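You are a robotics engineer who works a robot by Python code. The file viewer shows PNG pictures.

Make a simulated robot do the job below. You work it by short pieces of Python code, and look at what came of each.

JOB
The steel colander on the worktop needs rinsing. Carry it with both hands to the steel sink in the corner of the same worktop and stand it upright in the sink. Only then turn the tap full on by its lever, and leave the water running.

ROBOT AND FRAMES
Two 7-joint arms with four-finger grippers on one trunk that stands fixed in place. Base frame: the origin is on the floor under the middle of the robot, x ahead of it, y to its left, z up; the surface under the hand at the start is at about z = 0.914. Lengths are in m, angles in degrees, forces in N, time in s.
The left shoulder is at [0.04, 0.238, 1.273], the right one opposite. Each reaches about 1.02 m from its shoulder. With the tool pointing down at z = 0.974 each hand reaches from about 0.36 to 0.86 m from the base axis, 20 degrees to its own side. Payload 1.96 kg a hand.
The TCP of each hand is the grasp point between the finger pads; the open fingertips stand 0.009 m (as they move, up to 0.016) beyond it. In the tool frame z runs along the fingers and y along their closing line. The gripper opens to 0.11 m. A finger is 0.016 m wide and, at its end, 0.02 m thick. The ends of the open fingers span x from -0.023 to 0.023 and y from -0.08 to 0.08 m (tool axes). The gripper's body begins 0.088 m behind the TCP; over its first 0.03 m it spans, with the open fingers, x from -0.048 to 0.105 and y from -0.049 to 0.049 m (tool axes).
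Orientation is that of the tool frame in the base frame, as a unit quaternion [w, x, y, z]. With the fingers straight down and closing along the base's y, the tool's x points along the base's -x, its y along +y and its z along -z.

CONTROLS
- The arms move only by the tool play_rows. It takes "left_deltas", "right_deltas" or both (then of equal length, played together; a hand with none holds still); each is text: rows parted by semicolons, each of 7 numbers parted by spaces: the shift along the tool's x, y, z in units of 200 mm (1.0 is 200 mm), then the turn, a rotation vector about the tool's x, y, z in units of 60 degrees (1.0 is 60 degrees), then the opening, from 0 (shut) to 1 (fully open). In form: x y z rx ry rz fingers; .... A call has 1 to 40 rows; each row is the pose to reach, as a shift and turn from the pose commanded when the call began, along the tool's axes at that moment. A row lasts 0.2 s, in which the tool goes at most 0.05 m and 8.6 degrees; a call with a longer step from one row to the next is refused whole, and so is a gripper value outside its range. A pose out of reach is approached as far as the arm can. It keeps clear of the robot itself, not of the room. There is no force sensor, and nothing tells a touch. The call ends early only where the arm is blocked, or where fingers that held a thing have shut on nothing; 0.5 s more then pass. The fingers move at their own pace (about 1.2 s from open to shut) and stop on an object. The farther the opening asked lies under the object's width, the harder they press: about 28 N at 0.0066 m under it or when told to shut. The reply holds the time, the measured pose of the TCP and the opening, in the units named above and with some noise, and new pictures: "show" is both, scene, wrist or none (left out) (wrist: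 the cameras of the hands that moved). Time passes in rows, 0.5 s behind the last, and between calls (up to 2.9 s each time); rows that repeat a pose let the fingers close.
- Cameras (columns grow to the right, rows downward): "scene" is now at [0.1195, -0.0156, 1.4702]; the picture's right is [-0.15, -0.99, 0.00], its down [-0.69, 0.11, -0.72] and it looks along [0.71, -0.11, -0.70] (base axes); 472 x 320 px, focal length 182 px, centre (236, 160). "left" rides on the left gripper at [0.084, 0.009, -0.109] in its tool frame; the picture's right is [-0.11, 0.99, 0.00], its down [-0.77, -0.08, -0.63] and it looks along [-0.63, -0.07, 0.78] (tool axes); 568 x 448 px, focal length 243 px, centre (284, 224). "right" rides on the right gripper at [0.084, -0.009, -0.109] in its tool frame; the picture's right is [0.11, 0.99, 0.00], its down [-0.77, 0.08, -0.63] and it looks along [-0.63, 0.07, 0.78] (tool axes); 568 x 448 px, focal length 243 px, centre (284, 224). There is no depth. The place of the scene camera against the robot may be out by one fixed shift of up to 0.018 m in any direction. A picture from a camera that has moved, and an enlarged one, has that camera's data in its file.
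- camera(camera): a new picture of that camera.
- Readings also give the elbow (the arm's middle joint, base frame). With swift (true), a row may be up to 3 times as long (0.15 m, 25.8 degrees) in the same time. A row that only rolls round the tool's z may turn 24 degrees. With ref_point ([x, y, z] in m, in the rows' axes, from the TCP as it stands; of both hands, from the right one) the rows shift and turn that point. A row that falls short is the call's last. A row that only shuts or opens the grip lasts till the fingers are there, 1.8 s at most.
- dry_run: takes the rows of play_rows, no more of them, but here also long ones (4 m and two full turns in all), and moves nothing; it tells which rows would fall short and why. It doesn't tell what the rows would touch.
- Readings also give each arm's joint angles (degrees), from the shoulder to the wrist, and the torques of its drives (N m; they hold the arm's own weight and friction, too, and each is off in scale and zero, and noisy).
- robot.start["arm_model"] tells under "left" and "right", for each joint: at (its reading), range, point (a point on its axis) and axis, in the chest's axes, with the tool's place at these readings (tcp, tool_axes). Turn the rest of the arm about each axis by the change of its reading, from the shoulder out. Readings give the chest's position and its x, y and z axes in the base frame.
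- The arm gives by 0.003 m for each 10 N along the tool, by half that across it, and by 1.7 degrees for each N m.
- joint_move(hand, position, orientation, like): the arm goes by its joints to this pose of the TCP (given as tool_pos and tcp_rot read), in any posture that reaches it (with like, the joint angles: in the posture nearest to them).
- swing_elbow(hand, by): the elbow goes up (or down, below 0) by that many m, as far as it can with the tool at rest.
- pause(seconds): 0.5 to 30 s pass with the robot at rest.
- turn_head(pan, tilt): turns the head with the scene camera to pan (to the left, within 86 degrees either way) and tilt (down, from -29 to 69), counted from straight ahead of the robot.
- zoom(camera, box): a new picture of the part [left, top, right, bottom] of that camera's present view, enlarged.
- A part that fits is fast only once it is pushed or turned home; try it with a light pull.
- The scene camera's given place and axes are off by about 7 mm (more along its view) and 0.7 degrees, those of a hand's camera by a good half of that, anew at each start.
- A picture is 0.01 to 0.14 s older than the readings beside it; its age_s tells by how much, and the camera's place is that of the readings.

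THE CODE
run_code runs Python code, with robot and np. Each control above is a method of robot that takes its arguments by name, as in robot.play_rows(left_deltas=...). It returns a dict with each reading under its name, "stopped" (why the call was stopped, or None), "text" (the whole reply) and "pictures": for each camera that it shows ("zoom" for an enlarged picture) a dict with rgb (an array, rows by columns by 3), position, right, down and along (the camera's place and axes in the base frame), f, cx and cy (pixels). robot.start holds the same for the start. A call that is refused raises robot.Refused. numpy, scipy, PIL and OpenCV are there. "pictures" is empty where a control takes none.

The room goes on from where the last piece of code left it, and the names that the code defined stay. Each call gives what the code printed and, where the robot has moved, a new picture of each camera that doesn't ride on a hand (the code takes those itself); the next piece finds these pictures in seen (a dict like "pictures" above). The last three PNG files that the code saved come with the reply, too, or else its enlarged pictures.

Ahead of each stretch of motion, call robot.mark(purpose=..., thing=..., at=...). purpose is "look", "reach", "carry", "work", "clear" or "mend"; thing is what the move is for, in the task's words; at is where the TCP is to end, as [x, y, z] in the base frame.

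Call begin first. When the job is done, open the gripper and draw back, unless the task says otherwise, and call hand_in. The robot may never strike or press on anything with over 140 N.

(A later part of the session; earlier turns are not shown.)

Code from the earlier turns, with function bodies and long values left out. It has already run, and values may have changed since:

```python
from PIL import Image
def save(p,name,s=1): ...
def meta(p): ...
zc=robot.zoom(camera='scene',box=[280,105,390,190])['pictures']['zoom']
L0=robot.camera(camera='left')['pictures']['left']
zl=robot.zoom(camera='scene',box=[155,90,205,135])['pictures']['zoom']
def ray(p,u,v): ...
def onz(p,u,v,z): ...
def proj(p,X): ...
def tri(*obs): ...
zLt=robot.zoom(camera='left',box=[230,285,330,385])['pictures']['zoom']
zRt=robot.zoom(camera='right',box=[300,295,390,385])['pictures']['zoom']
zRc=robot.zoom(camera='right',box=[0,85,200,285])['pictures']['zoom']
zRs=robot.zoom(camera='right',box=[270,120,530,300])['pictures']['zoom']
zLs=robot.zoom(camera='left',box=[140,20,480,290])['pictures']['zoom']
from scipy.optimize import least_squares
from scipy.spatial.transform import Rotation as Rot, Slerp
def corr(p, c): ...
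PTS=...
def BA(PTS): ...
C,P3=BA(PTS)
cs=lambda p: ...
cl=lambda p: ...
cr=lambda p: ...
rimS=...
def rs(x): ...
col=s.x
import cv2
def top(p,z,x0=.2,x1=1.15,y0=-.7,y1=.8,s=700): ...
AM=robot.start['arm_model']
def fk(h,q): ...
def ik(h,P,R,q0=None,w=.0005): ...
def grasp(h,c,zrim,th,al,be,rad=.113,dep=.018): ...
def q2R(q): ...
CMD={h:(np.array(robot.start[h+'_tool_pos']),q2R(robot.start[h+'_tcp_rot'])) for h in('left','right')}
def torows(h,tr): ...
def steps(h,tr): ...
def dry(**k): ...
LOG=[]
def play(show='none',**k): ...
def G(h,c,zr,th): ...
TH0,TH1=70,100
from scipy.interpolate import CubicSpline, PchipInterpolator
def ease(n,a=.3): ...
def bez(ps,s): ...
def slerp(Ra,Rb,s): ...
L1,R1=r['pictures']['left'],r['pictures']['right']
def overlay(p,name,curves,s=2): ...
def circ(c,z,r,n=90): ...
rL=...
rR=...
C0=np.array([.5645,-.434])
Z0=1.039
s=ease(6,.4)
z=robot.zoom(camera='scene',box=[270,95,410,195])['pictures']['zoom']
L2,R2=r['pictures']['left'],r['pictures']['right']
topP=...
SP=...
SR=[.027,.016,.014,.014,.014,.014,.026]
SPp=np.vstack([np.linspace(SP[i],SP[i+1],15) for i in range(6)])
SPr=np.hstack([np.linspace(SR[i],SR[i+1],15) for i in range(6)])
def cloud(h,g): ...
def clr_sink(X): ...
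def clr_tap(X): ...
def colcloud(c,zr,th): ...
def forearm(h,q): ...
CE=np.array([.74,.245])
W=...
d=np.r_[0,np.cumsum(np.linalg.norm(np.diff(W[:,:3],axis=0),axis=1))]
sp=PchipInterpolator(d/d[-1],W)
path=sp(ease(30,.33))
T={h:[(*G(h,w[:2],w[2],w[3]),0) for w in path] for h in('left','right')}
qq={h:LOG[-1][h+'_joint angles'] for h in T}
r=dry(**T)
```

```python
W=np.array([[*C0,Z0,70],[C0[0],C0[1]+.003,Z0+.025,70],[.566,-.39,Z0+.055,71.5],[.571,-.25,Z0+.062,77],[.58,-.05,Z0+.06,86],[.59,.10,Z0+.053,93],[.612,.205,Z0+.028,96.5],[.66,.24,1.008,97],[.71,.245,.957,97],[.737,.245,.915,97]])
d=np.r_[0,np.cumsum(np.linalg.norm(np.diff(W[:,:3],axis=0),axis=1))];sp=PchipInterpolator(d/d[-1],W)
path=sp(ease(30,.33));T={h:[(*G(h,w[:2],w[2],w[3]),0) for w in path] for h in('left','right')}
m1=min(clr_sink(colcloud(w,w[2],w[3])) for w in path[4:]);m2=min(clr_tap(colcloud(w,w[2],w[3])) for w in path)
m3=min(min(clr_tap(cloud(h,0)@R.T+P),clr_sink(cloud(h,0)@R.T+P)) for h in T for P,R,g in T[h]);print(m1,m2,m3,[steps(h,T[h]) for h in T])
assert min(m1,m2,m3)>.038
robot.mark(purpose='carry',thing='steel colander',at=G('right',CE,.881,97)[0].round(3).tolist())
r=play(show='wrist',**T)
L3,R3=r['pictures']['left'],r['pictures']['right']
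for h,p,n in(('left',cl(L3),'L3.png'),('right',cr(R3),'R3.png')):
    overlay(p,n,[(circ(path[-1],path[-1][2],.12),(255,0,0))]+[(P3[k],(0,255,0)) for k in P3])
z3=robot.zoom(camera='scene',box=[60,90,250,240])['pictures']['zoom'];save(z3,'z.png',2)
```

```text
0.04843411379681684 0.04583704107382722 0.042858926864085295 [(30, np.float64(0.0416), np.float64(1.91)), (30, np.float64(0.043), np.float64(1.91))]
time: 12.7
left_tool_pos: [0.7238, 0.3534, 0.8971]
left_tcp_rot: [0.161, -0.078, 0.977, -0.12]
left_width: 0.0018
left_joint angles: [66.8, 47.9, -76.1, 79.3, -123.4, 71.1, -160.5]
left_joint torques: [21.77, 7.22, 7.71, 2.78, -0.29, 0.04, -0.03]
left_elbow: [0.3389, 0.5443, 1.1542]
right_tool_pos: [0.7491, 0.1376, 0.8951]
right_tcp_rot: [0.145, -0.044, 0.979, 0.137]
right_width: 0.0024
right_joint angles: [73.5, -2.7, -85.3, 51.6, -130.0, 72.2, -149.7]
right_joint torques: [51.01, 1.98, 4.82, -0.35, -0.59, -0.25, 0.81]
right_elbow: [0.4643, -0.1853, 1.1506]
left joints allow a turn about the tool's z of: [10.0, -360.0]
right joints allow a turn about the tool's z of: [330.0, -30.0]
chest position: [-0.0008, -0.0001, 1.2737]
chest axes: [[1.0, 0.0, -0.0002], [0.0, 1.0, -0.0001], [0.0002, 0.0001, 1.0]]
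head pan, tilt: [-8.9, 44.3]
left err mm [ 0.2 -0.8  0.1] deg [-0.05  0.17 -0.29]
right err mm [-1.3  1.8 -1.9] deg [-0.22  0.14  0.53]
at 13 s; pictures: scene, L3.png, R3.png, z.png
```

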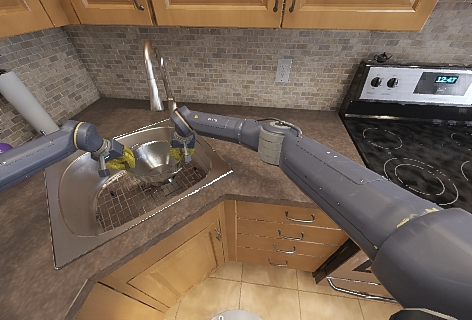

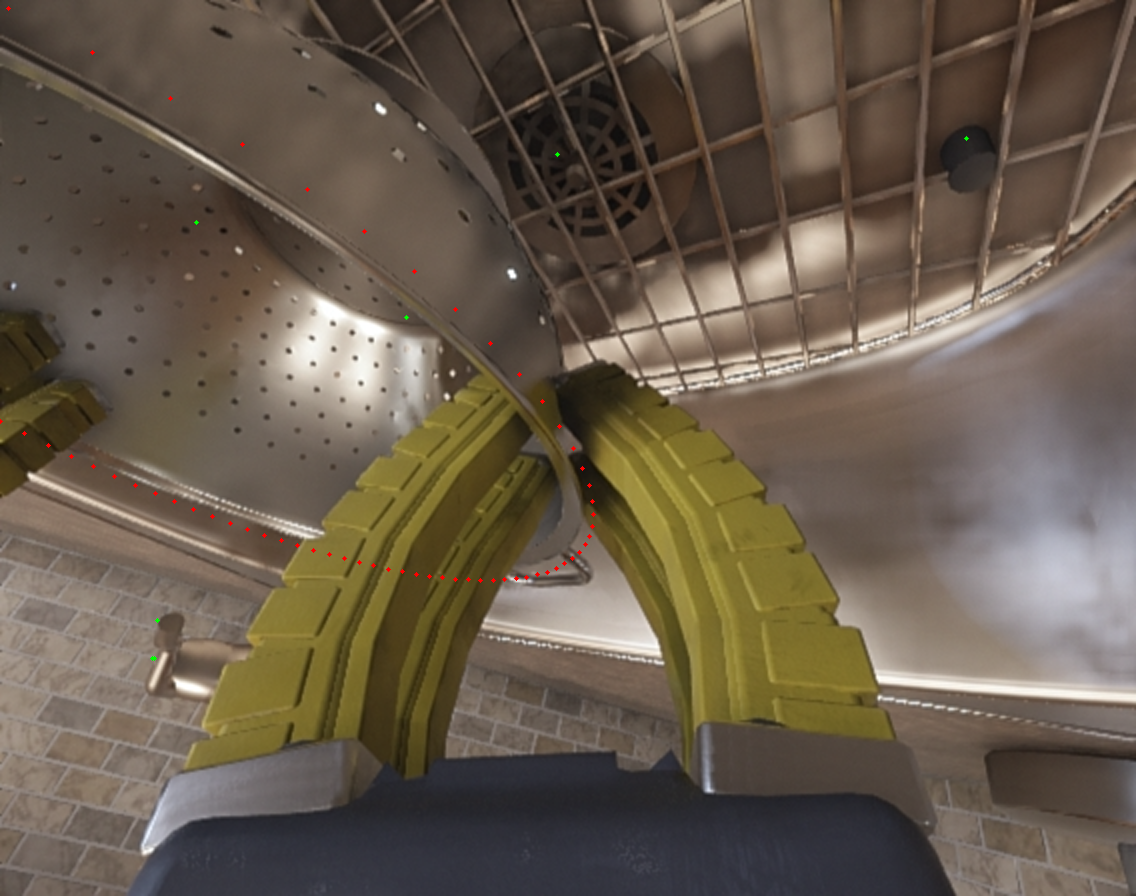

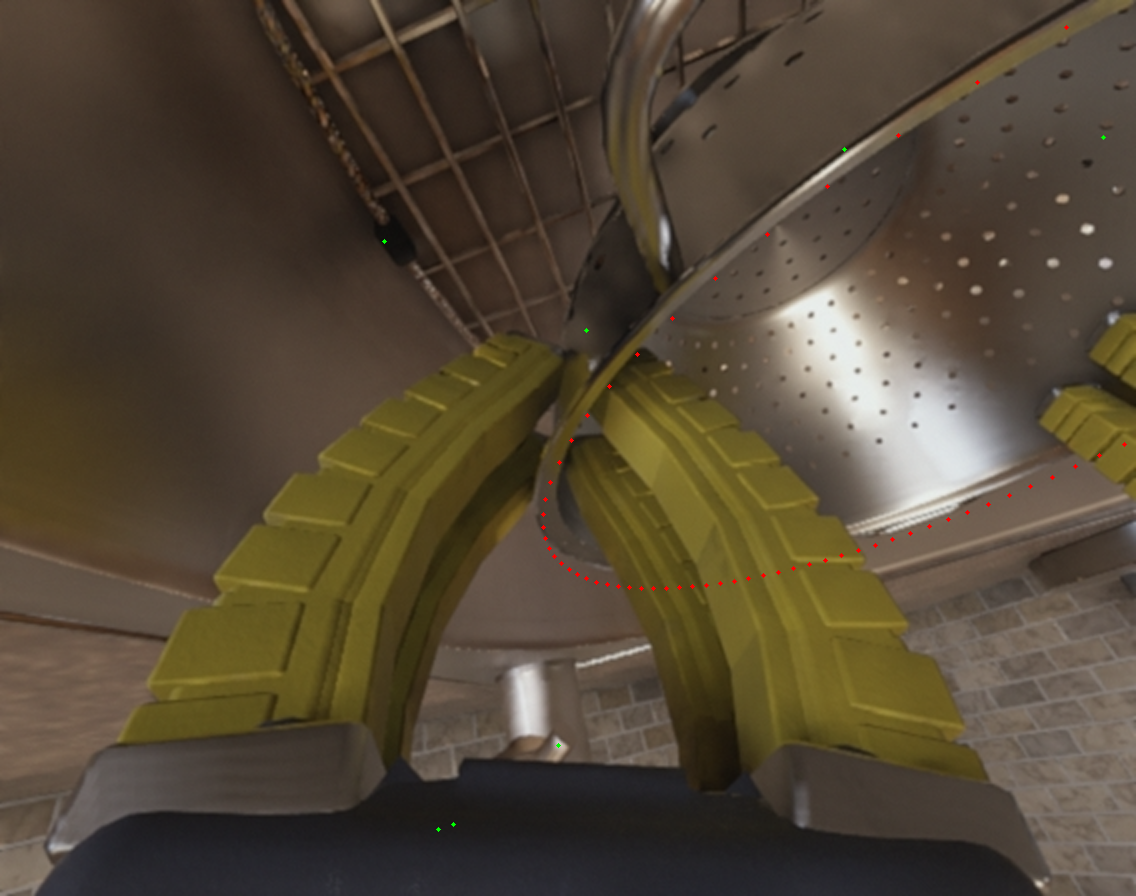

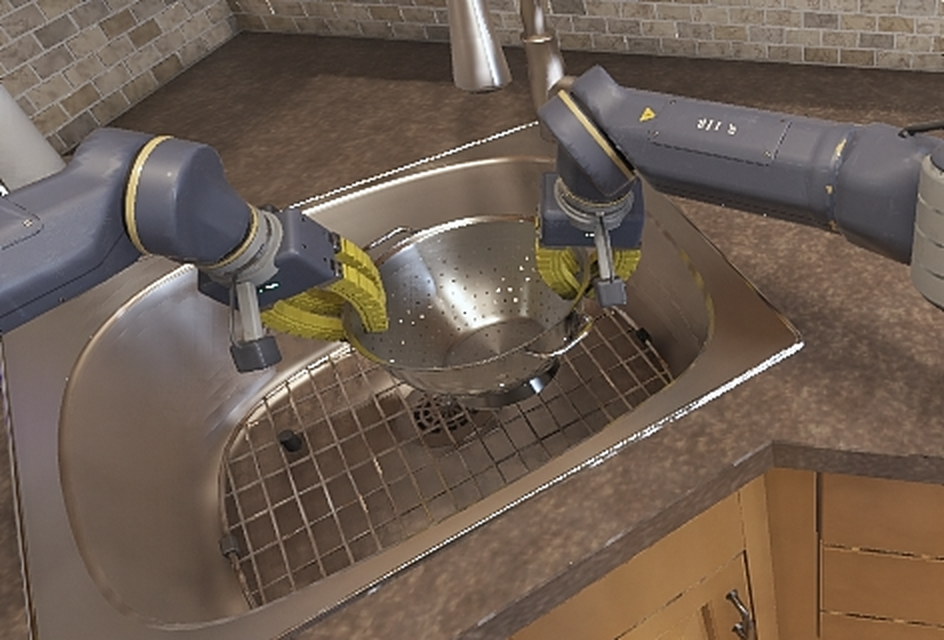

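```python
PTS['drain'][0].append(('l',L3,574,178))
PTS['footL']=([('s',z3,287,435),('r',zRs,890,535),('l',L3,972,174)],None)
PTS['clipR']=([('s',z3,642,336),('l',zLs,373,696),('r',zRs,286,560),('r',R3,395,242)],None)
PTS['tip'][0].extend([('l',L3,170,622),('r',R3,560,745)])
PTS['cbot']=([('l',L1,407,201),('r',R1,738,184),('r',zRc,330,333)],None)
C,P3=BA(PTS)
for k in C: print(k,C[k][:3],np.degrees(C[k][3:]))
for k in P3: print(k,P3[k])
def fitrim(obs,x0):
    def f(x):
        R=Rot.from_rotvec([x[3],x[4],0]).as_matrix();X=circ([0,0],0,.12,1500)@R.T+x[:3];r=[]
        for p,pts,s in obs:
            ok=(X-p['position'])@p['along']>.01;uv=proj(p,X[ok])
            for u,v in pts:
                dd=uv-[u/s,v/s];i=np.argmin((dd**2).sum(1));i=min(max(i,1),len(uv)-2);t=uv[i+1]-uv[i-1];t/=np.linalg.norm(t);r.append(dd[i][0]*t[1]-dd[i][1]*t[0])
        return r
    s=least_squares(f,x0,diff_step=None,loss='soft_l1');print(s.x[:3],np.degrees(s.x[3:]),np.abs(s.fun).max());return s.x
l3=[(0,45),(100,97),(200,155),(300,218),(400,290),(480,358),(540,422),(575,480),(582,520),(540,560),(310,538),(200,502),(100,463)]
r3=[(1110,0),(1000,57),(900,115),(800,185),(700,267),(620,352),(560,435),(538,500),(550,545),(590,565),(860,533),(950,506),(1050,463)]
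s3=[(400,241),(440,222),(480,214),(520,216),(585,300),(565,329),(520,353),(470,367),(420,369),(380,361),(352,344),(343,322)]
cp=fitrim([(cl(L3),l3,2),(cr(R3),r3,2),(cs(z3),s3,2)],[.737,.245,.915,0.001,0.001])
l2=[(0,22),(100,77),(200,140),(300,208),(370,272),(420,335),(437,385),(200,398),(130,372),(70,346)]
r2=[(825,0),(700,68),(600,137),(500,215),(440,285),(405,350),(410,405),(650,405),(720,383),(790,355)]
cp0=fitrim([(cl(L2),l2,1.5),(cr(R2),r2,1.5)],[*C0,Z0,0.001,0.001])
fitrim([(cl(L3),l3,2),(cr(R3),r3,2)],cp)
fitrim([(cl(L1),rL,2),(cr(R1),rR,2),(cs(zc),rimS,2.5)],cp0)
Image.fromarray(np.vstack([np.hstack([L2['rgb'],R2['rgb']]),np.hstack([L3['rgb'],R3['rgb']])]).astype(np.uint8)).save('cmp.png')
zL3=robot.zoom(camera='left',box=[55,285,155,375])['pictures']['zoom'];save(zL3,'zL3.png',2)
```

```text
cost 16.20770668294302 95 54
s [0.0029 0.0142 0.0035] [-0.0711  0.0399  0.0216]
l [ 0.0019 -0.0029 -0.0067] [-0.325   0.2036  0.2781]
r [-0.0013  0.0021  0.0037] [-0.0297 -0.1153  0.001 ]
red [0.9548 0.0997 0.9851]
blue [0.948  0.1066 0.9846]
tip [0.8804 0.1487 0.9646]
drain [0.7387 0.3217 0.7332]
FR [ 0.6013 -0.0809  0.9158]
FL [0.3261 0.4298 0.9166]
cc [ 0.4981 -0.0384  0.9134]
footR [0.8515 0.2102 0.7467]
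footL [0.7076 0.4861 0.7463]
clipL [0.5743 0.4959 0.7487]
clipR [0.7919 0.0937 0.7529]
cbot [ 0.5642 -0.4323  0.9329]
[0.7385 0.2434 0.9121] [0.4432 1.8079] 3.5553507840434246
[ 0.5716 -0.4371  1.0363] [ 0.2375 -1.8149] 6.081444175048761
[0.7367 0.2434 0.9128] [0.3565 2.2043] 3.077948956786173
[ 0.5639 -0.433   1.0401] [-0.4352 -0.3912] 5.710780357708417
at 13 s; pictures: cmp.png, zL3.png
```

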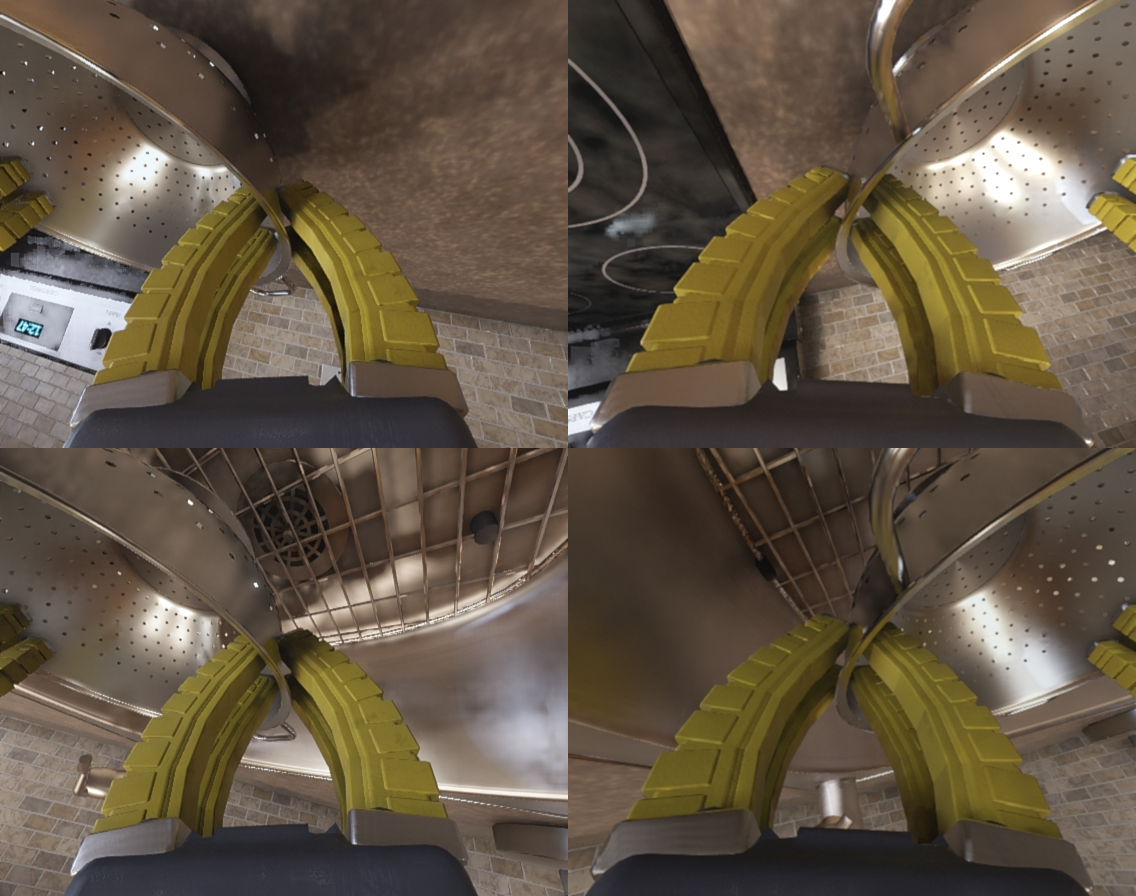

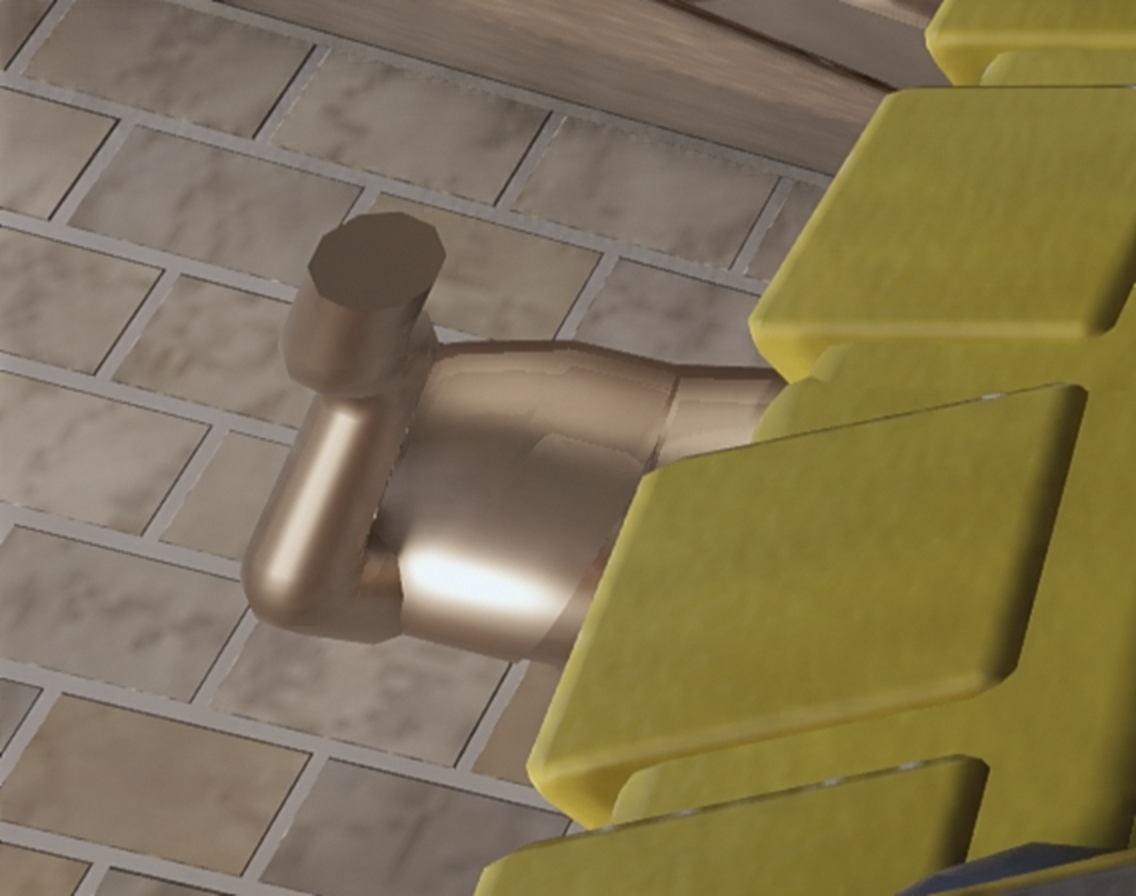

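```python
w0=path[-1].copy();w1=np.array([.74,.243,.8755,97])
pp=[w0+(w1-w0)*k for k in(.2,.5,.75,.9,1)]
T={h:[(*G(h,w[:2],w[2],w[3]),0) for w in pp] for h in('left','right')}
r=play(show='wrist',**T)
L4,R4=r['pictures']['left'],r['pictures']['right']
Image.fromarray(np.vstack([np.hstack([L3['rgb'],R3['rgb']]),np.hstack([L4['rgb'],R4['rgb']])]).astype(np.uint8)).save('cmp.png')
save(L4,'L4.png',2)
z4=robot.zoom(camera='scene',box=[115,130,200,200])['pictures']['zoom'];save(z4,'z.png',2)
```

```text
time: 14.1
left_tool_pos: [0.7266, 0.3514, 0.8609]
left_tcp_rot: [0.164, -0.076, 0.976, -0.119]
left_width: 0.0029
left_joint angles: [63.1, 46.0, -74.6, 76.1, -124.2, 68.1, -161.4]
left_joint torques: [16.84, 8.74, 6.25, 1.66, -0.71, 0.32, 0.16]
left_elbow: [0.3354, 0.5346, 1.1324]
right_tool_pos: [0.751, 0.1358, 0.8588]
right_tcp_rot: [0.146, -0.046, 0.979, 0.136]
right_width: 0.0033
right_joint angles: [70.8, -4.0, -85.5, 47.3, -129.6, 68.4, -151.4]
right_joint torques: [46.26, 2.18, 3.02, -1.27, -0.36, 0.13, 0.81]
right_elbow: [0.4575, -0.175, 1.1313]
left joints allow a turn about the tool's z of: [10.0, -360.0]
right joints allow a turn about the tool's z of: [340.0, -20.0]
chest position: [-0.0014, -0.0004, 1.2737]
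chest axes: [[1.0, 0.0, 0.0004], [0.0, 1.0, 0.0001], [-0.0004, -0.0001, 1.0]]
head pan, tilt: [-8.9, 44.3]
left err mm [ 0.  -0.8  3.4] deg [ 0.11 -0.21 -0.44]
right err mm [-2.4  2.   1.3] deg [-0.36 -0.    0.72]
at 14 s; pictures: scene, cmp.png, L4.png, z.png
```

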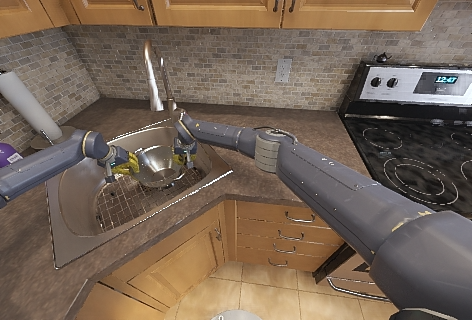

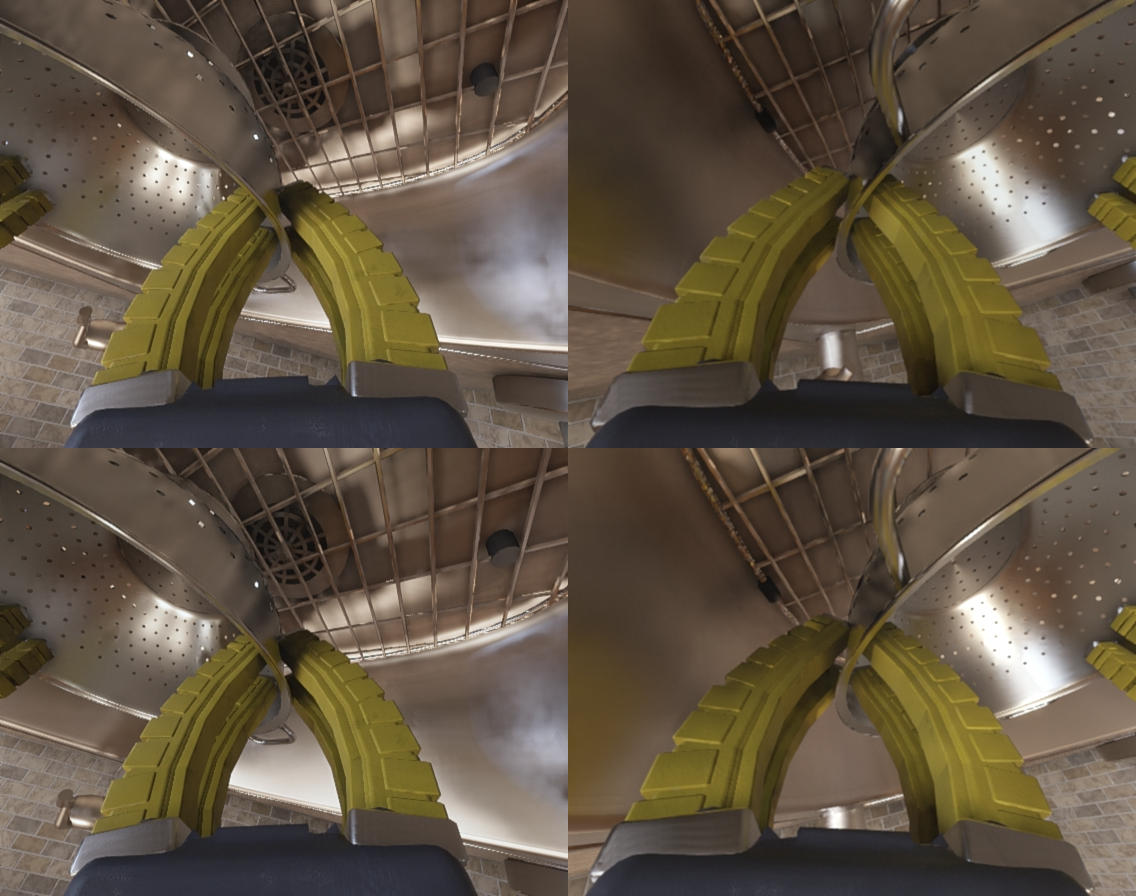

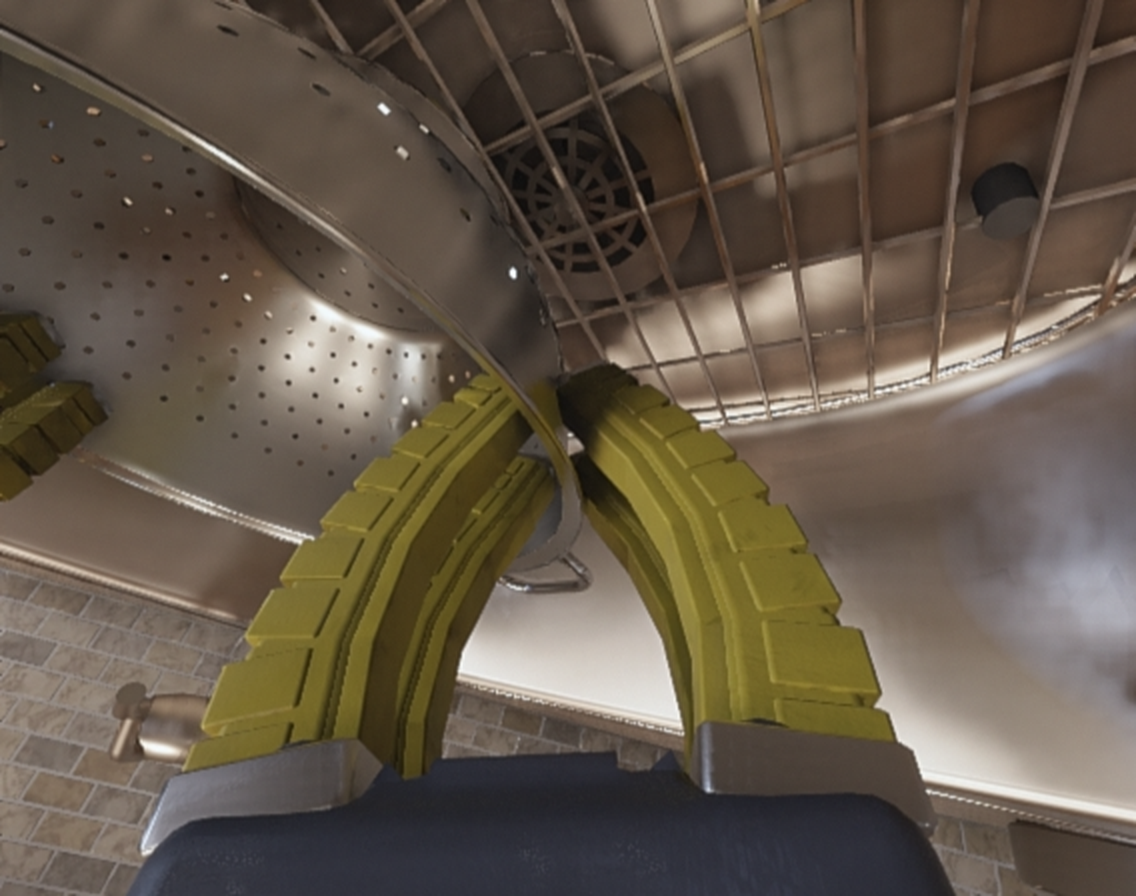

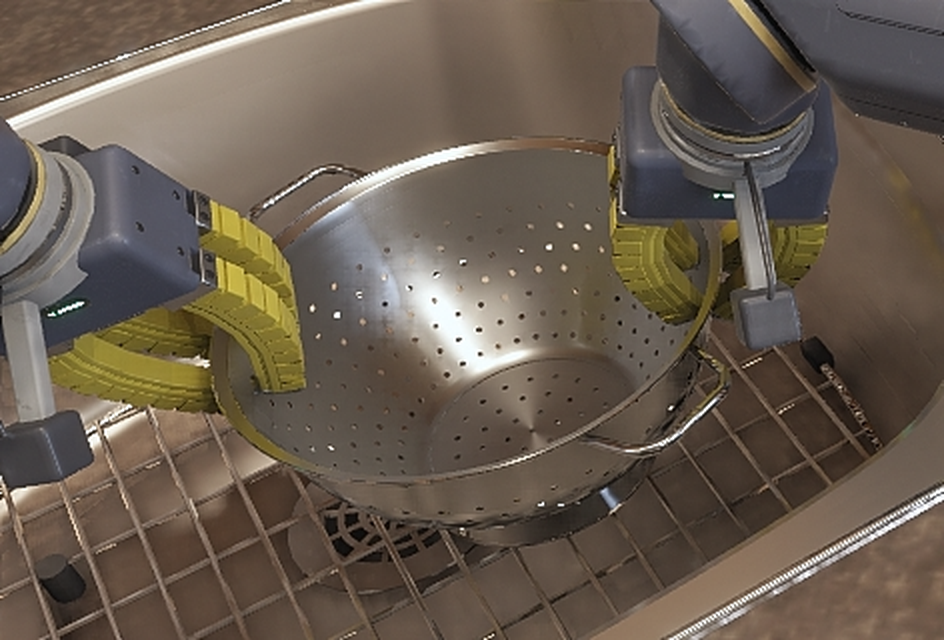

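```python
zL4=robot.zoom(camera='left',box=[35,320,135,400])['pictures']['zoom'];save(zL4,'zL4.png',2)
zl4=robot.zoom(camera='scene',box=[130,35,200,130])['pictures']['zoom'];save(zl4,'zl4.png',2)
LV={}
for nm,a,b,c,d in [('root',(505,325),(372,425),(552,485),(297,580)),('bend1',(482,430),(408,298),(603,345),(375,350)),('bend2',(446,465),(438,255),(660,310),(345,345)),('tip',(420,518),(467,195),(718,245),(377,260))]:
    LV[nm]=tri((cs(zl),a[0]/2,a[1]/2),(cl(zLt),b[0]/2,b[1]/2),(cr(zRt),c[0]/2,c[1]/2),(cl(zL3),d[0]/2,d[1]/2));print(nm,LV[nm])
print('dia',135/2/zL3['f']*((LV['tip'][0]-cl(zL3)['position'])@cl(zL3)['along']))
print('spout',tri((cs(zl),160/2,300/2),(cl(zLt),580/2,503/2)))
print('body top',tri((cs(zl),336/2,112/2),(cr(zRt),655/2,822/2)))
print('base front',onz(cs(zl),400/2,474/2,.916),onz(cl(zLt),556/2,236/2,.916),onz(cr(zRt),570/2,287/2,.916))
HUB=(P3['red']+P3['blue'])/2;ax=np.array([-.707,-.707,0]);ax/=np.linalg.norm(ax)
Gp=(LV['tip'][0]+LV['bend2'][0])/2;ld=LV['tip'][0]-LV['bend1'][0];ld/=np.linalg.norm(ld)
def lev(phi,yaw,pit,sg):
    Q=Rot.from_rotvec(-ax*np.radians(phi)).as_matrix();P=HUB+Q@(Gp-HUB);l=Q@ld
    yaw,pit=np.radians([yaw,pit]);z=np.array([np.cos(yaw)*np.cos(pit),np.sin(yaw)*np.cos(pit),-np.sin(pit)])
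    x=sg*(l-z*(l@z));x/=np.linalg.norm(x);return P,np.array([x,np.cross(z,x),z]).T
rng=np.random.default_rng(0);rg=np.array(AM['right']['range'])
qn=np.array(LOG[-1]['right_joint angles'])
for sg in(1,-1):
  for yaw,pit in((40,25),(45,30)):
    sols=[]
    for k in range(14):
        q0=qn.copy()
        if k:q0[4:]=rng.uniform(rg[4:,0],rg[4:,1])
        q,e=ik('right',*lev(0,yaw,pit,sg),q0)
        if e<.05 and all(np.abs(q-s_).max()>50 for s_ in sols):sols.append(q)
    for q in sols:
        print(sg,yaw,pit)
        for phi in range(0,106,15):
            P,R=lev(phi,yaw,pit,sg);q,e=ik('right',P,R,q);X=cloud('right',.1)@R.T+P
            if phi%30==0 or phi==45:print('    ',phi,P,q.round(0),round(e,2),round(clr_sink(X),3),round(clr_tap(X),3))
```

```text
root (array([0.9406, 0.1177, 1.0001]), [0.0002, 0.0027, 0.0017, 0.0016])
bend1 (array([0.9166, 0.1289, 0.974 ]), [0.0006, 0.002, 0.0011, 0.0018])
bend2 (array([0.898 , 0.1391, 0.973 ]), [0.0012, 0.0004, 0.0009, 0.0007])
tip (array([0.8809, 0.1492, 0.9641]), [0.0005, 0.0006, 0.0007, 0.0002])
dia 0.014884532754581906
spout (array([0.8027, 0.1859, 1.0919]), [0.0002, 0.0002])
body top (array([1.0362, 0.1735, 1.0383]), [0.0022, 0.0022])
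base front [0.9878 0.1756 0.916 ] [0.9851 0.1694 0.916 ] [0.9883 0.157  0.916 ]
1 40 25
     0 [0.8895 0.1442 0.9686] [  64.   -5.  -58.   38. -131.   27. -128.] 0.0 0.025 0.045
     30 [0.8906 0.143  1.0071] [  63.   -5.  -49.   43. -141.   36. -101.] 0.0 0.058 0.013
     45 [0.8964 0.1372 1.0248] [  63.   -6.  -44.   43. -143.   39.  -90.] 0.0 0.072 -0.011
     60 [0.9052 0.1284 1.0398] [  64.   -7.  -39.   42. -144.   42.  -79.] 0.0 0.086 -0.005
     90 [0.9294 0.1042 1.0577] [  67.   -9.  -28.   34. -144.   44.  -55.] 0.0 0.111 0.046
1 40 25
     0 [0.8895 0.1442 0.9686] [  83.   -5. -123.   38.   -7.   -1. -172.] 0.0 0.025 0.045
     30 [0.8906 0.143  1.0071] [  88.   -4. -126.   43.   11.   -2. -156.] 0.0 0.058 0.013
     45 [0.8964 0.1372 1.0248] [  90.   -4. -128.   43.   19.   -1. -148.] 0.0 0.072 -0.011
     60 [0.9052 0.1284 1.0398] [  92.   -4. -131.   42.   28.    2. -138.] 0.0 0.086 -0.005
     90 [0.9294 0.1042 1.0577] [  93.   -7. -145.   34.   42.   13. -108.] 0.0 0.111 0.046
1 40 25
     0 [0.8895 0.1442 0.9686] [ 71.  -3. -83.  38.  73. -17.  77.] 0.0 0.025 0.045
     30 [0.8906 0.143  1.0071] [ 71.  -1. -73.  43.  66. -26. 108.] 0.0 0.058 0.013
     45 [0.8964 0.1372 1.0248] [ 71.  -1. -69.  43.  67. -29. 121.] 0.0 0.072 -0.011
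     60 [0.9052 0.1284 1.0398] [ 71.  -1. -65.  42.  69. -31. 132.] 0.0 0.086 -0.005
     90 [0.9294 0.1042 1.0577] [ 72.  -3. -57.  34.  77. -34. 154.] 0.0 0.111 0.046
1 40 25
     0 [0.8895 0.1442 0.9686] [  82.   -5. -122.   38.   32.   -1.  148.] 0.0 0.025 0.045
     30 [0.8906 0.143  1.0071] [  87.   -3. -122.   43.   49.   -3.  163.] 0.0 0.058 0.013
     45 [0.8964 0.1372 1.0248] [  89.   -4. -126.   43.   58.   -1.  171.] 0.0 0.072 -0.011
     60 [0.9052 0.1284 1.0398] [  95.   -8. -147.   43.   90.    9.  172.] 0.13 0.086 -0.005
     90 [0.9294 0.1042 1.0577] [  84.   -1. -102.   34.  118.  -16.  149.] 0.0 0.111 0.046
1 40 25
     0 [0.8895 0.1442 0.9686] [  83.   -5. -122.   38. -164.    1.  -16.] 0.0 0.025 0.045
     30 [0.8906 0.143  1.0071] [  87.   -4. -124.   43. -148.    2.   -2.] 0.0 0.058 0.013
     45 [0.8964 0.1372 1.0248] [  90.   -4. -127.   43. -138.    1.    8.] 0.0 0.072 -0.011
     60 [0.9052 0.1284 1.0398] [  92.   -5. -133.   42. -127.   -3.   21.] 0.0 0.086 -0.005
     90 [0.9294 0.1042 1.0577] [  94.   -8. -147.   34. -126.  -13.   75.] 0.0 0.111 0.046
1 45 30
     0 [0.8895 0.1442 0.9686] [  68.   -7.  -59.   31. -116.   34. -144.] 0.0 0.026 0.041
     30 [0.8906 0.143  1.0071] [  69.   -5.  -56.   37. -124.   39. -113.] 0.0 0.059 0.009
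     45 [0.8964 0.1372 1.0248] [  70.   -5.  -54.   37. -126.   41. -101.] 0.0 0.074 -0.008
     60 [0.9052 0.1284 1.0398] [  71.   -6.  -51.   34. -126.   43.  -89.] 0.0 0.087 -0.0
     90 [0.9294 0.1042 1.0577] [  75.   -9.  -42.   22. -122.   45.  -68.] 0.0 0.111 0.044
1 45 30
     0 [0.8895 0.1442 0.9686] [ 64. -10. -40.  31.  68. -40.  50.] 0.0 0.026 0.041
     30 [0.8906 0.143  1.0071] [ 64.  -9. -36.  37.  63. -46.  83.] 0.0 0.059 0.009
     45 [0.8964 0.1372 1.0248] [ 65.  -9. -34.  37.  63. -49.  96.] 0.0 0.074 -0.008
     60 [0.9052 0.1284 1.0398] [ 67. -10. -31.  34.  63. -50. 109.] 0.0 0.087 -0.0
     90 [0.9294 0.1042 1.0577] [ 73. -11. -23.  22.  66. -49. 133.] 0.0 0.111 0.044
1 45 30
     0 [0.8895 0.1442 0.9686] [  86.   -9. -138.   31.   17.   13.  172.] 0.0 0.026 0.041
     30 [0.8906 0.143  1.0071] [  93.   -9. -147.   41.   54.   12.  172.] 0.74 0.059 0.009
     45 [0.8964 0.1372 1.0248] [  96.   -8. -147.   44.   69.   10.  172.] 1.6 0.074 -0.008
     60 [0.9052 0.1284 1.0398] [  97.   -7. -147.   47.   85.    9.  172.] 2.62 0.087 -0.0
     90 [0.9294 0.1042 1.0577] [ 82.  -6. -91.  22. 130. -33. 130.] 0.0 0.111 0.044
1 45 30
     0 [0.8895 0.1442 0.9686] [  84.   -8. -128.   31.   -9.   13. -172.] 0.0 0.026 0.041
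     30 [0.8906 0.143  1.0071] [  90.   -7. -135.   37.    4.   12. -150.] 0.0 0.059 0.009
     45 [0.8964 0.1372 1.0248] [  92.   -8. -138.   37.   10.   13. -139.] 0.0 0.074 -0.008
     60 [0.9052 0.1284 1.0398] [  93.   -8. -142.   34.   15.   17. -127.] 0.0 0.087 -0.0
     90 [0.9294 0.1042 1.0577] [  90.  -10. -147.   22.   13.   28.  -90.] 0.0 0.111 0.044
-1 40 25
     0 [0.8895 0.1442 0.9686] [  79.   -3. -109.   38. -104.    6.   88.] 0.0 0.025 0.045
     30 [0.8906 0.143  1.0071] [  78.   -0.  -95.   43. -117.   16.  112.] 0.0 0.058 0.022
     45 [0.8964 0.1372 1.0248] [  78.    0.  -90.   43. -115.   19.  120.] 0.0 0.072 0.035
     60 [0.9052 0.1284 1.0398] [  78.    0.  -86.   42. -112.   22.  128.] 0.0 0.086 0.035
     90 [0.9294 0.1042 1.0577] [  77.   -1.  -75.   34. -103.   27.  143.] 0.0 0.08 0.057
-1 40 25
     0 [0.8895 0.1442 0.9686] [  82.   -5. -122.   38.   31.   -1.  -31.] 0.0 0.025 0.045
     30 [0.8906 0.143  1.0071] [  87.   -4. -122.   43.   48.   -3.  -16.] 0.0 0.058 0.022
     45 [0.8964 0.1372 1.0248] [  89.   -4. -126.   43.   58.   -1.   -8.] 0.0 0.072 0.035
     60 [0.9052 0.1284 1.0398] [  93.   -6. -136.   42.   66.    4.    8.] 0.0 0.086 0.035
     90 [0.9294 0.1042 1.0577] [  94.   -8. -147.   34.   47.   13.   69.] 0.0 0.08 0.057
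-1 40 25
     0 [0.8895 0.1442 0.9686] [  83.   -5. -123.   38.  154.    1. -153.] 0.0 0.025 0.045
     30 [0.8906 0.143  1.0071] [  88.   -5. -128.   43.  164.    2. -129.] 0.0 0.058 0.022
     45 [0.8964 0.1372 1.0248] [  90.   -4. -129.   43.  164.    1. -112.] 0.0 0.072 0.035
     60 [0.9052 0.1284 1.0398] [  91.   -4. -128.   42.  164.   -2.  -95.] 0.0 0.086 0.035
     90 [0.9294 0.1042 1.0577] [  89.   -3. -123.   34.  164.  -10.  -60.] 0.0 0.08 0.057
-1 40 25
     0 [0.8895 0.1442 0.9686] [ 75.  -3. -97.  38.  77. -12. -97.] 0.0 0.025 0.045
     30 [0.8906 0.143  1.0071] [ 75.  -0. -85.  43.  69. -20. -66.] 0.0 0.058 0.022
     45 [0.8964 0.1372 1.0248] [ 75.  -0. -81.  43.  71. -23. -54.] 0.0 0.072 0.035
     60 [0.9052 0.1284 1.0398] [ 75.  -0. -77.  42.  75. -26. -44.] 0.0 0.086 0.035
     90 [0.9294 0.1042 1.0577] [ 75.  -2. -69.  34.  85. -29. -24.] 0.0 0.08 0.057
-1 40 25
     0 [0.8895 0.1442 0.9686] [  63.   -6.  -53.   38. -133.   29.   49.] 0.0 0.025 0.045
     30 [0.8906 0.143  1.0071] [  62.   -6.  -45.   43. -143.   37.   76.] 0.0 0.058 0.022
     45 [0.8964 0.1372 1.0248] [  63.   -7.  -40.   43. -146.   40.   87.] 0.0 0.072 0.035
     60 [0.9052 0.1284 1.0398] [  63.   -8.  -35.   42. -147.   43.   99.] 0.0 0.086 0.035
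     90 [0.9294 0.1042 1.0577] [  66.  -10.  -23.   34. -147.   45.  123.] 0.0 0.08 0.057
-1 45 30
     0 [0.8895 0.1442 0.9686] [ 77.  -5. -96.  31. -74.  20.  39.] 0.0 0.026 0.041
     30 [0.8906 0.143  1.0071] [  82.   -3. -104.   37.  -72.   19.   73.] 0.0 0.059 0.025
     45 [0.8964 0.1372 1.0248] [  84.   -3. -105.   36.  -69.   20.   85.] 0.0 0.074 0.039
     60 [0.9052 0.1284 1.0398] [  84.   -3. -104.   34.  -65.   22.   94.] 0.0 0.087 0.042
     90 [0.9294 0.1042 1.0577] [ 84.  -6. -99.  22. -56.  31. 111.] 0.0 0.092 0.057
-1 45 30
     0 [0.8895 0.1442 0.9686] [  65.   -9.  -46.   31.   72.  -38. -129.] 0.0 0.026 0.041
     30 [0.8906 0.143  1.0071] [ 66.  -8. -43.  37.  67. -44. -96.] 0.0 0.059 0.025
     45 [0.8964 0.1372 1.0248] [ 67.  -8. -40.  36.  67. -46. -82.] 0.0 0.074 0.039
     60 [0.9052 0.1284 1.0398] [ 68.  -8. -38.  34.  68. -48. -69.] 0.0 0.087 0.042
     90 [0.9294 0.1042 1.0577] [ 74. -10. -30.  22.  72. -47. -46.] 0.0 0.092 0.057
at 14 s; pictures: zL4.png, zl4.png
```

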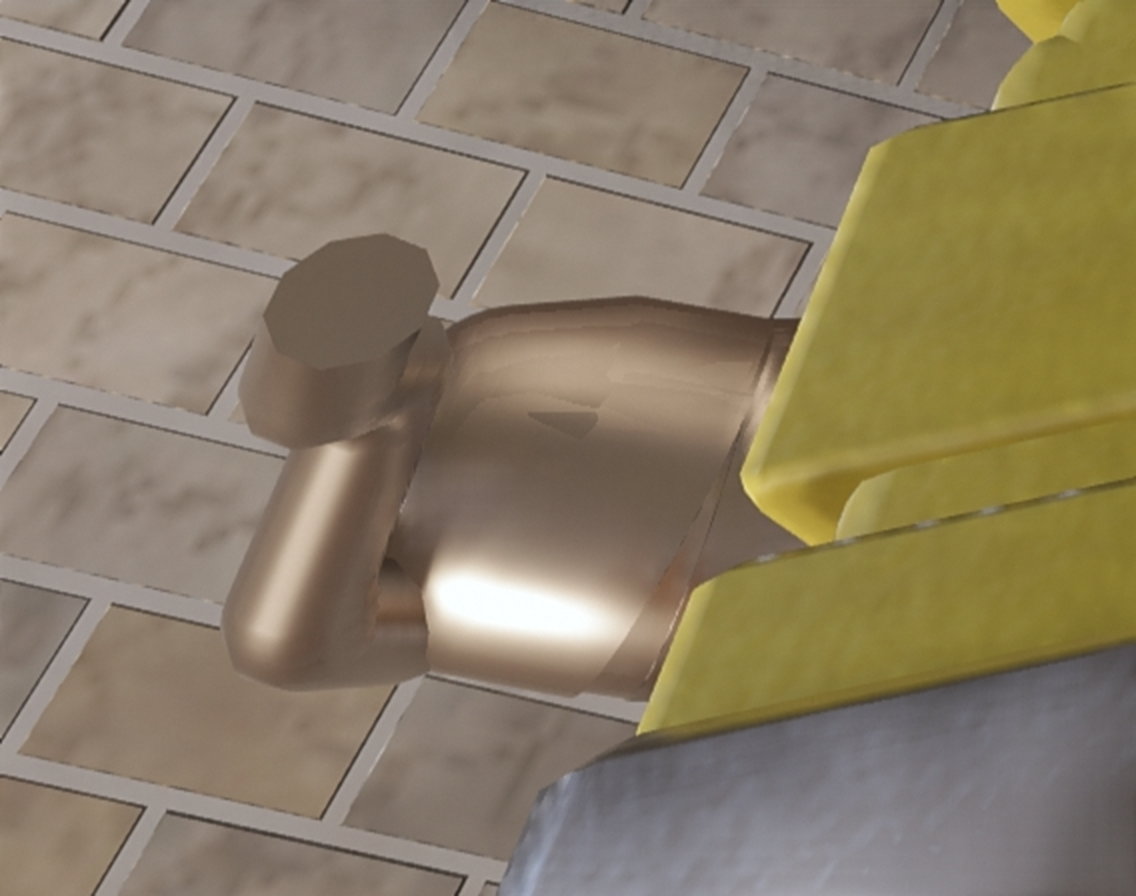

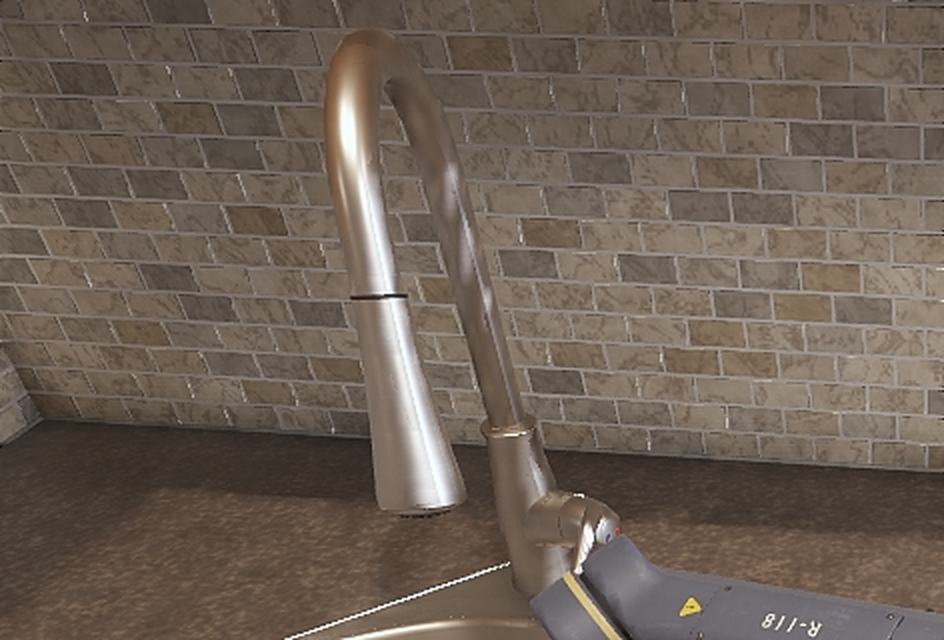

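```python
SP=np.array([[.803,.186,1.095],[.84,.184,1.2],[.87,.182,1.263],[.935,.178,1.291],[1.0,.174,1.259],[1.02,.172,1.18],[1.012,.171,.92]])
SPp=np.vstack([np.linspace(SP[i],SP[i+1],15) for i in range(6)])
ST=np.vstack([np.linspace([.803,.186,1.09],[.803,.186,.88],20),np.linspace([.803,.186,1.09],[.745,.19,.88],20)])
def clr_st(X): return np.linalg.norm(X[:,None]-ST[None],axis=2).min()
def lev2(phi,yaw,pit,sg,lag):
    P,R=lev(phi,yaw,pit,sg);_,R=lev(phi-lag,yaw,pit,sg);return P,R
for phi in(0,15,30,45,60,75,90):
    for lagf in(0,.35):
        best=[]
        for yaw in(40,45,48,51,54,57):
            for pit in(0,5,10,15,20,25,30):
                P,R=lev2(phi,yaw,pit,1,lagf*phi);wr=P-R[:,2]*.228;dd=np.linalg.norm(wr-[.039,-.2385,1.2737])
                if dd>.782:continue
                X=cloud('right',.15)@R.T+P;best.append((round(min(clr_tap(X),clr_sink(X)+.01),3),yaw,pit,round(dd,3),round(clr_sink(X),3),round(clr_tap(X),3),round(clr_st(X),3)))
        b=max(best);q,e=ik('right',*lev2(phi,b[1],b[2],1,lagf*phi),[70,-5,-75,38,-131,35,-120]);print(phi,lagf,*b,q.round(0),round(e,2))
for sg in(1,-1):print(np.degrees(Rot.from_matrix(CMD['right'][1].T@lev(0,42,28,sg)[1]).as_rotvec()))
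```

```text
0 0 0.033 48 30 0.78 0.023 0.045 0.043 [  69.   -8.  -58.   27. -108.   35. -154.] 0.0
0 0.35 0.033 48 30 0.78 0.023 0.045 0.043 [  69.   -8.  -58.   27. -108.   35. -154.] 0.0
15 0 0.046 54 20 0.781 0.038 0.046 0.052 [  65.   -8.  -42.   25.  -97.   38. -165.] 0.0
15 0.35 0.047 54 20 0.781 0.04 0.047 0.054 [  65.   -8.  -42.   25.  -97.   38. -170.] 0.0
30 0 0.047 51 5 0.778 0.038 0.047 0.053 [  59.  -10.  -25.   29.  -88.   35. -171.] 0.0
30 0.35 0.056 54 10 0.781 0.048 0.056 0.059 [  62.   -8.  -34.   29.  -90.   37. -172.] 0.32
45 0 0.042 51 0 0.782 0.041 0.042 0.061 [  60.  -12.  -18.   25.  -83.   39. -168.] 0.0
45 0.35 0.046 51 0 0.782 0.048 0.046 0.056 [  57.  -10.  -20.   33.  -90.   36. -172.] 0.94
60 0 0.04 54 10 0.782 0.071 0.04 0.068 [  66.   -8.  -31.   25.  -91.   40. -135.] 0.0
60 0.35 0.042 54 10 0.782 0.075 0.042 0.068 [  66.   -8.  -31.   25.  -91.   40. -156.] 0.0
75 0 0.057 48 0 0.781 0.068 0.057 0.079 [  62.  -10.  -19.   26.  -83.   35. -133.] 0.0
75 0.35 0.041 51 10 0.78 0.083 0.041 0.068 [  66.   -7.  -33.   27.  -92.   37. -141.] 0.0
90 0 0.072 45 0 0.782 0.082 0.072 0.095 [  63.  -10.  -18.   25.  -83.   33. -117.] 0.0
90 0.35 0.048 45 0 0.782 0.072 0.048 0.077 [  63.  -10.  -17.   25.  -83.   33. -149.] 0.0
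[-30.6956 -24.4659  29.8079]
[  32.2527  -40.4651 -141.6304]
at 14 s; pictures: none, as the robot has not moved
```

```python
_cloud=cloud
def cloud(h,g):
    cy=.009 if h=='left' else -.009
    return np.vstack([_cloud(h,g),[[.116,cy+y,-.114] for y in(-.023,0,.023)],[[.105,cy,-.09]]])
P0,R0c=CMD['right']
for name,yw,pt in(('A',[44,46,48,49,49,48,46,44],[25,20,14,10,8,8,8,8]),('B',[42,44,46,46,46,45,44,42],[22,16,10,5,3,3,3,3]),('C',[45,48,51,52,52,50,47,44],[27,24,20,16,14,14,14,14])):
    P,R=lev(0,yw[0],pt[0],1)
    tr=[(P0-R0c[:,2]*.06,R0c,.35),(P-R[:,2]*.06,R,.35)];q=qn.copy();print(name)
    for phi,y,p in zip(range(0,106,15),yw,pt):
        P,R=lev(phi,y,p,1);tr.append((P,R,.1));X=cloud('right',.15)@R.T+P;q,e=ik('right',P,R,q)
        print('  ',phi,q.round(0),round(e,2),'sink',round(clr_sink(X),3),'tap',round(clr_tap(X),3),'stream',round(clr_st(X),3),fk('right',q)[2][3])
    dry(right=tr)
ql=np.array(LOG[-1]['left_joint angles'])
for sg in(1,-1):
  for yaw,pit in((45,30),(60,25)):
    q=ql.copy();q[6]=-120 if sg==1 else 0;print('left',sg,yaw,pit)
    for phi in(0,30,60,90):
        P,R=lev(phi,yaw,pit,sg);X=cloud('left',.15)@R.T+P;q,e=ik('left',P,R,q)
        print('  ',phi,q.round(0),round(e,2),'sink',round(clr_sink(X),3),'tap',round(clr_tap(X),3),'stream',round(clr_st(X),3))
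```

```text
A
   0 [  65.   -5.  -57.   35. -117.   28. -142.] 0.0 sink 0.022 tap 0.049 stream 0.037 [ 0.4428 -0.1686  1.1035]
   15 [  63.   -5.  -51.   38. -113.   27. -136.] 0.0 sink 0.04 tap 0.036 stream 0.039 [ 0.4386 -0.1755  1.0914]
   30 [  61.   -6.  -43.   37. -103.   28. -136.] 0.0 sink 0.05 tap 0.032 stream 0.045 [ 0.4335 -0.1732  1.0813]
   45 [  61.   -6.  -37.   36.  -97.   30. -133.] 0.0 sink 0.058 tap 0.027 stream 0.053 [ 0.433  -0.1691  1.0817]
   60 [  61.   -7.  -33.   34.  -94.   31. -124.] 0.0 sink 0.067 tap 0.032 stream 0.06 [ 0.4364 -0.1675  1.0894]
   75 [  63.   -7.  -32.   32.  -94.   32. -109.] 0.0 sink 0.081 tap 0.048 stream 0.08 [ 0.4418 -0.1684  1.1012]
   90 [ 65.  -7. -31.  29. -94.  31. -94.] 0.0 sink 0.094 tap 0.071 stream 0.096 [ 0.4462 -0.1672  1.1124]
   105 [ 67.  -8. -28.  24. -91.  31. -83.] 0.0 sink 0.106 tap 0.072 stream 0.117 [ 0.4514 -0.1613  1.1291]
every row is in reach
B
   0 [  63.   -5.  -56.   37. -121.   24. -137.] 0.0 sink 0.022 tap 0.052 stream 0.033 [ 0.4378 -0.1728  1.0904]
   15 [  60.   -5.  -49.   39. -113.   23. -134.] 0.0 sink 0.038 tap 0.039 stream 0.036 [ 0.431  -0.1759  1.0754]
   30 [  58.   -6.  -39.   39. -101.   24. -140.] 0.0 sink 0.046 tap 0.035 stream 0.044 [ 0.4246 -0.1684  1.0656]
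   45 [  57.   -8.  -31.   37.  -93.   26. -139.] 0.0 sink 0.049 tap 0.027 stream 0.049 [ 0.4214 -0.1602  1.0626]
   60 [  58.   -8.  -28.   35.  -90.   28. -130.] 0.0 sink 0.059 tap 0.031 stream 0.058 [ 0.4254 -0.1583  1.0708]
   75 [  60.   -8.  -27.   34.  -90.   28. -115.] 0.0 sink 0.073 tap 0.048 stream 0.076 [ 0.4316 -0.1607  1.082 ]
   90 [  62.   -8.  -25.   30.  -87.   29. -103.] 0.0 sink 0.087 tap 0.07 stream 0.094 [ 0.4385 -0.1595  1.0974]
   105 [ 65.  -9. -22.  24. -84.  29. -93.] 0.0 sink 0.098 tap 0.072 stream 0.115 [ 0.4447 -0.1552  1.1145]
every row is in reach
C
   0 [  66.   -6.  -57.   33. -115.   31. -145.] 0.0 sink 0.023 tap 0.047 stream 0.039 [ 0.4456 -0.1644  1.1121]
   15 [  65.   -5.  -53.   35. -111.   32. -139.] 0.0 sink 0.04 tap 0.033 stream 0.04 [ 0.4453 -0.1707  1.1087]
   30 [  65.   -6.  -47.   34. -105.   35. -136.] 0.0 sink 0.053 tap 0.028 stream 0.046 [ 0.4449 -0.1712  1.1076]
   45 [  64.   -6.  -41.   33. -100.   36. -130.] 0.0 sink 0.068 tap 0.025 stream 0.054 [ 0.4449 -0.1708  1.1076]
   60 [  65.   -6.  -38.   31.  -97.   37. -121.] 0.0 sink 0.078 tap 0.032 stream 0.061 [ 0.4478 -0.1698  1.1153]
   75 [  67.   -6.  -38.   30.  -99.   36. -103.] 0.0 sink 0.09 tap 0.044 stream 0.082 [ 0.4512 -0.1717  1.1235]
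   90 [  67.   -6.  -37.   29. -101.   34.  -84.] 0.0 sink 0.104 tap 0.067 stream 0.096 [ 0.4536 -0.1717  1.1302]
   105 [  69.   -7.  -35.   25. -101.   32.  -67.] 0.0 sink 0.116 tap 0.07 stream 0.118 [ 0.4562 -0.1671  1.1403]
every row is in reach
left 1 45 30
   0 [  83.   -5. -121.   33. -157.   85. -169.] 0.0 sink 0.023 tap 0.043 stream 0.032
   30 [  97.   -5. -147.   54. -135.   76. -172.] 3.45 sink 0.057 tap -0.001 stream 0.025
   60 [ 103.    0. -147.   71. -149.   71. -172.] 13.1 sink 0.085 tap 0.004 stream 0.045
   90 [ 103.    6. -147.   73. -164.   50. -172.] 26.17 sink 0.11 tap 0.059 stream 0.094
left 1 60 25
   0 [  81.  -15. -147.   19. -133.   88. -172.] 2.96 sink 0.022 tap 0.061 stream 0.06
   30 [  96.   -7. -147.   53. -139.   87. -172.] 8.18 sink 0.054 tap 0.022 stream 0.049
   60 [ 103.   -2. -147.   70. -145.   81. -172.] 17.18 sink 0.084 tap 0.037 stream 0.072
   90 [ 105.    1. -147.   78. -155.   69. -172.] 28.43 sink 0.108 tap 0.066 stream 0.107
left -1 45 30
   0 [  81.   -4. -114.   33. -164.   87.    8.] 0.0 sink 0.023 tap 0.043 stream 0.042
   30 [  86.   -3. -119.   38. -159.   89.  -18.] 0.0 sink 0.057 tap 0.026 stream 0.054
   60 [  87.   -8. -121.   29. -152.   86.  -51.] 0.0 sink 0.085 tap 0.045 stream 0.068
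   90 [  84.  -16. -121.   10. -146.   78.  -94.] 1.38 sink 0.087 tap 0.062 stream 0.094
left -1 60 25
   0 [  76.  -15. -117.   10. -163.   90.   -1.] 2.71 sink 0.022 tap 0.061 stream 0.065
   30 [  79.  -16. -117.   10. -162.   92.  -30.] 2.1 sink 0.054 tap 0.052 stream 0.067
   60 [  82.  -16. -119.   10. -159.   93.  -58.] 3.09 sink 0.075 tap 0.071 stream 0.078
   90 [  83.  -17. -119.   10. -157.   91.  -88.] 5.35 sink 0.076 tap 0.066 stream 0.107
at 14 s; pictures: scene
```

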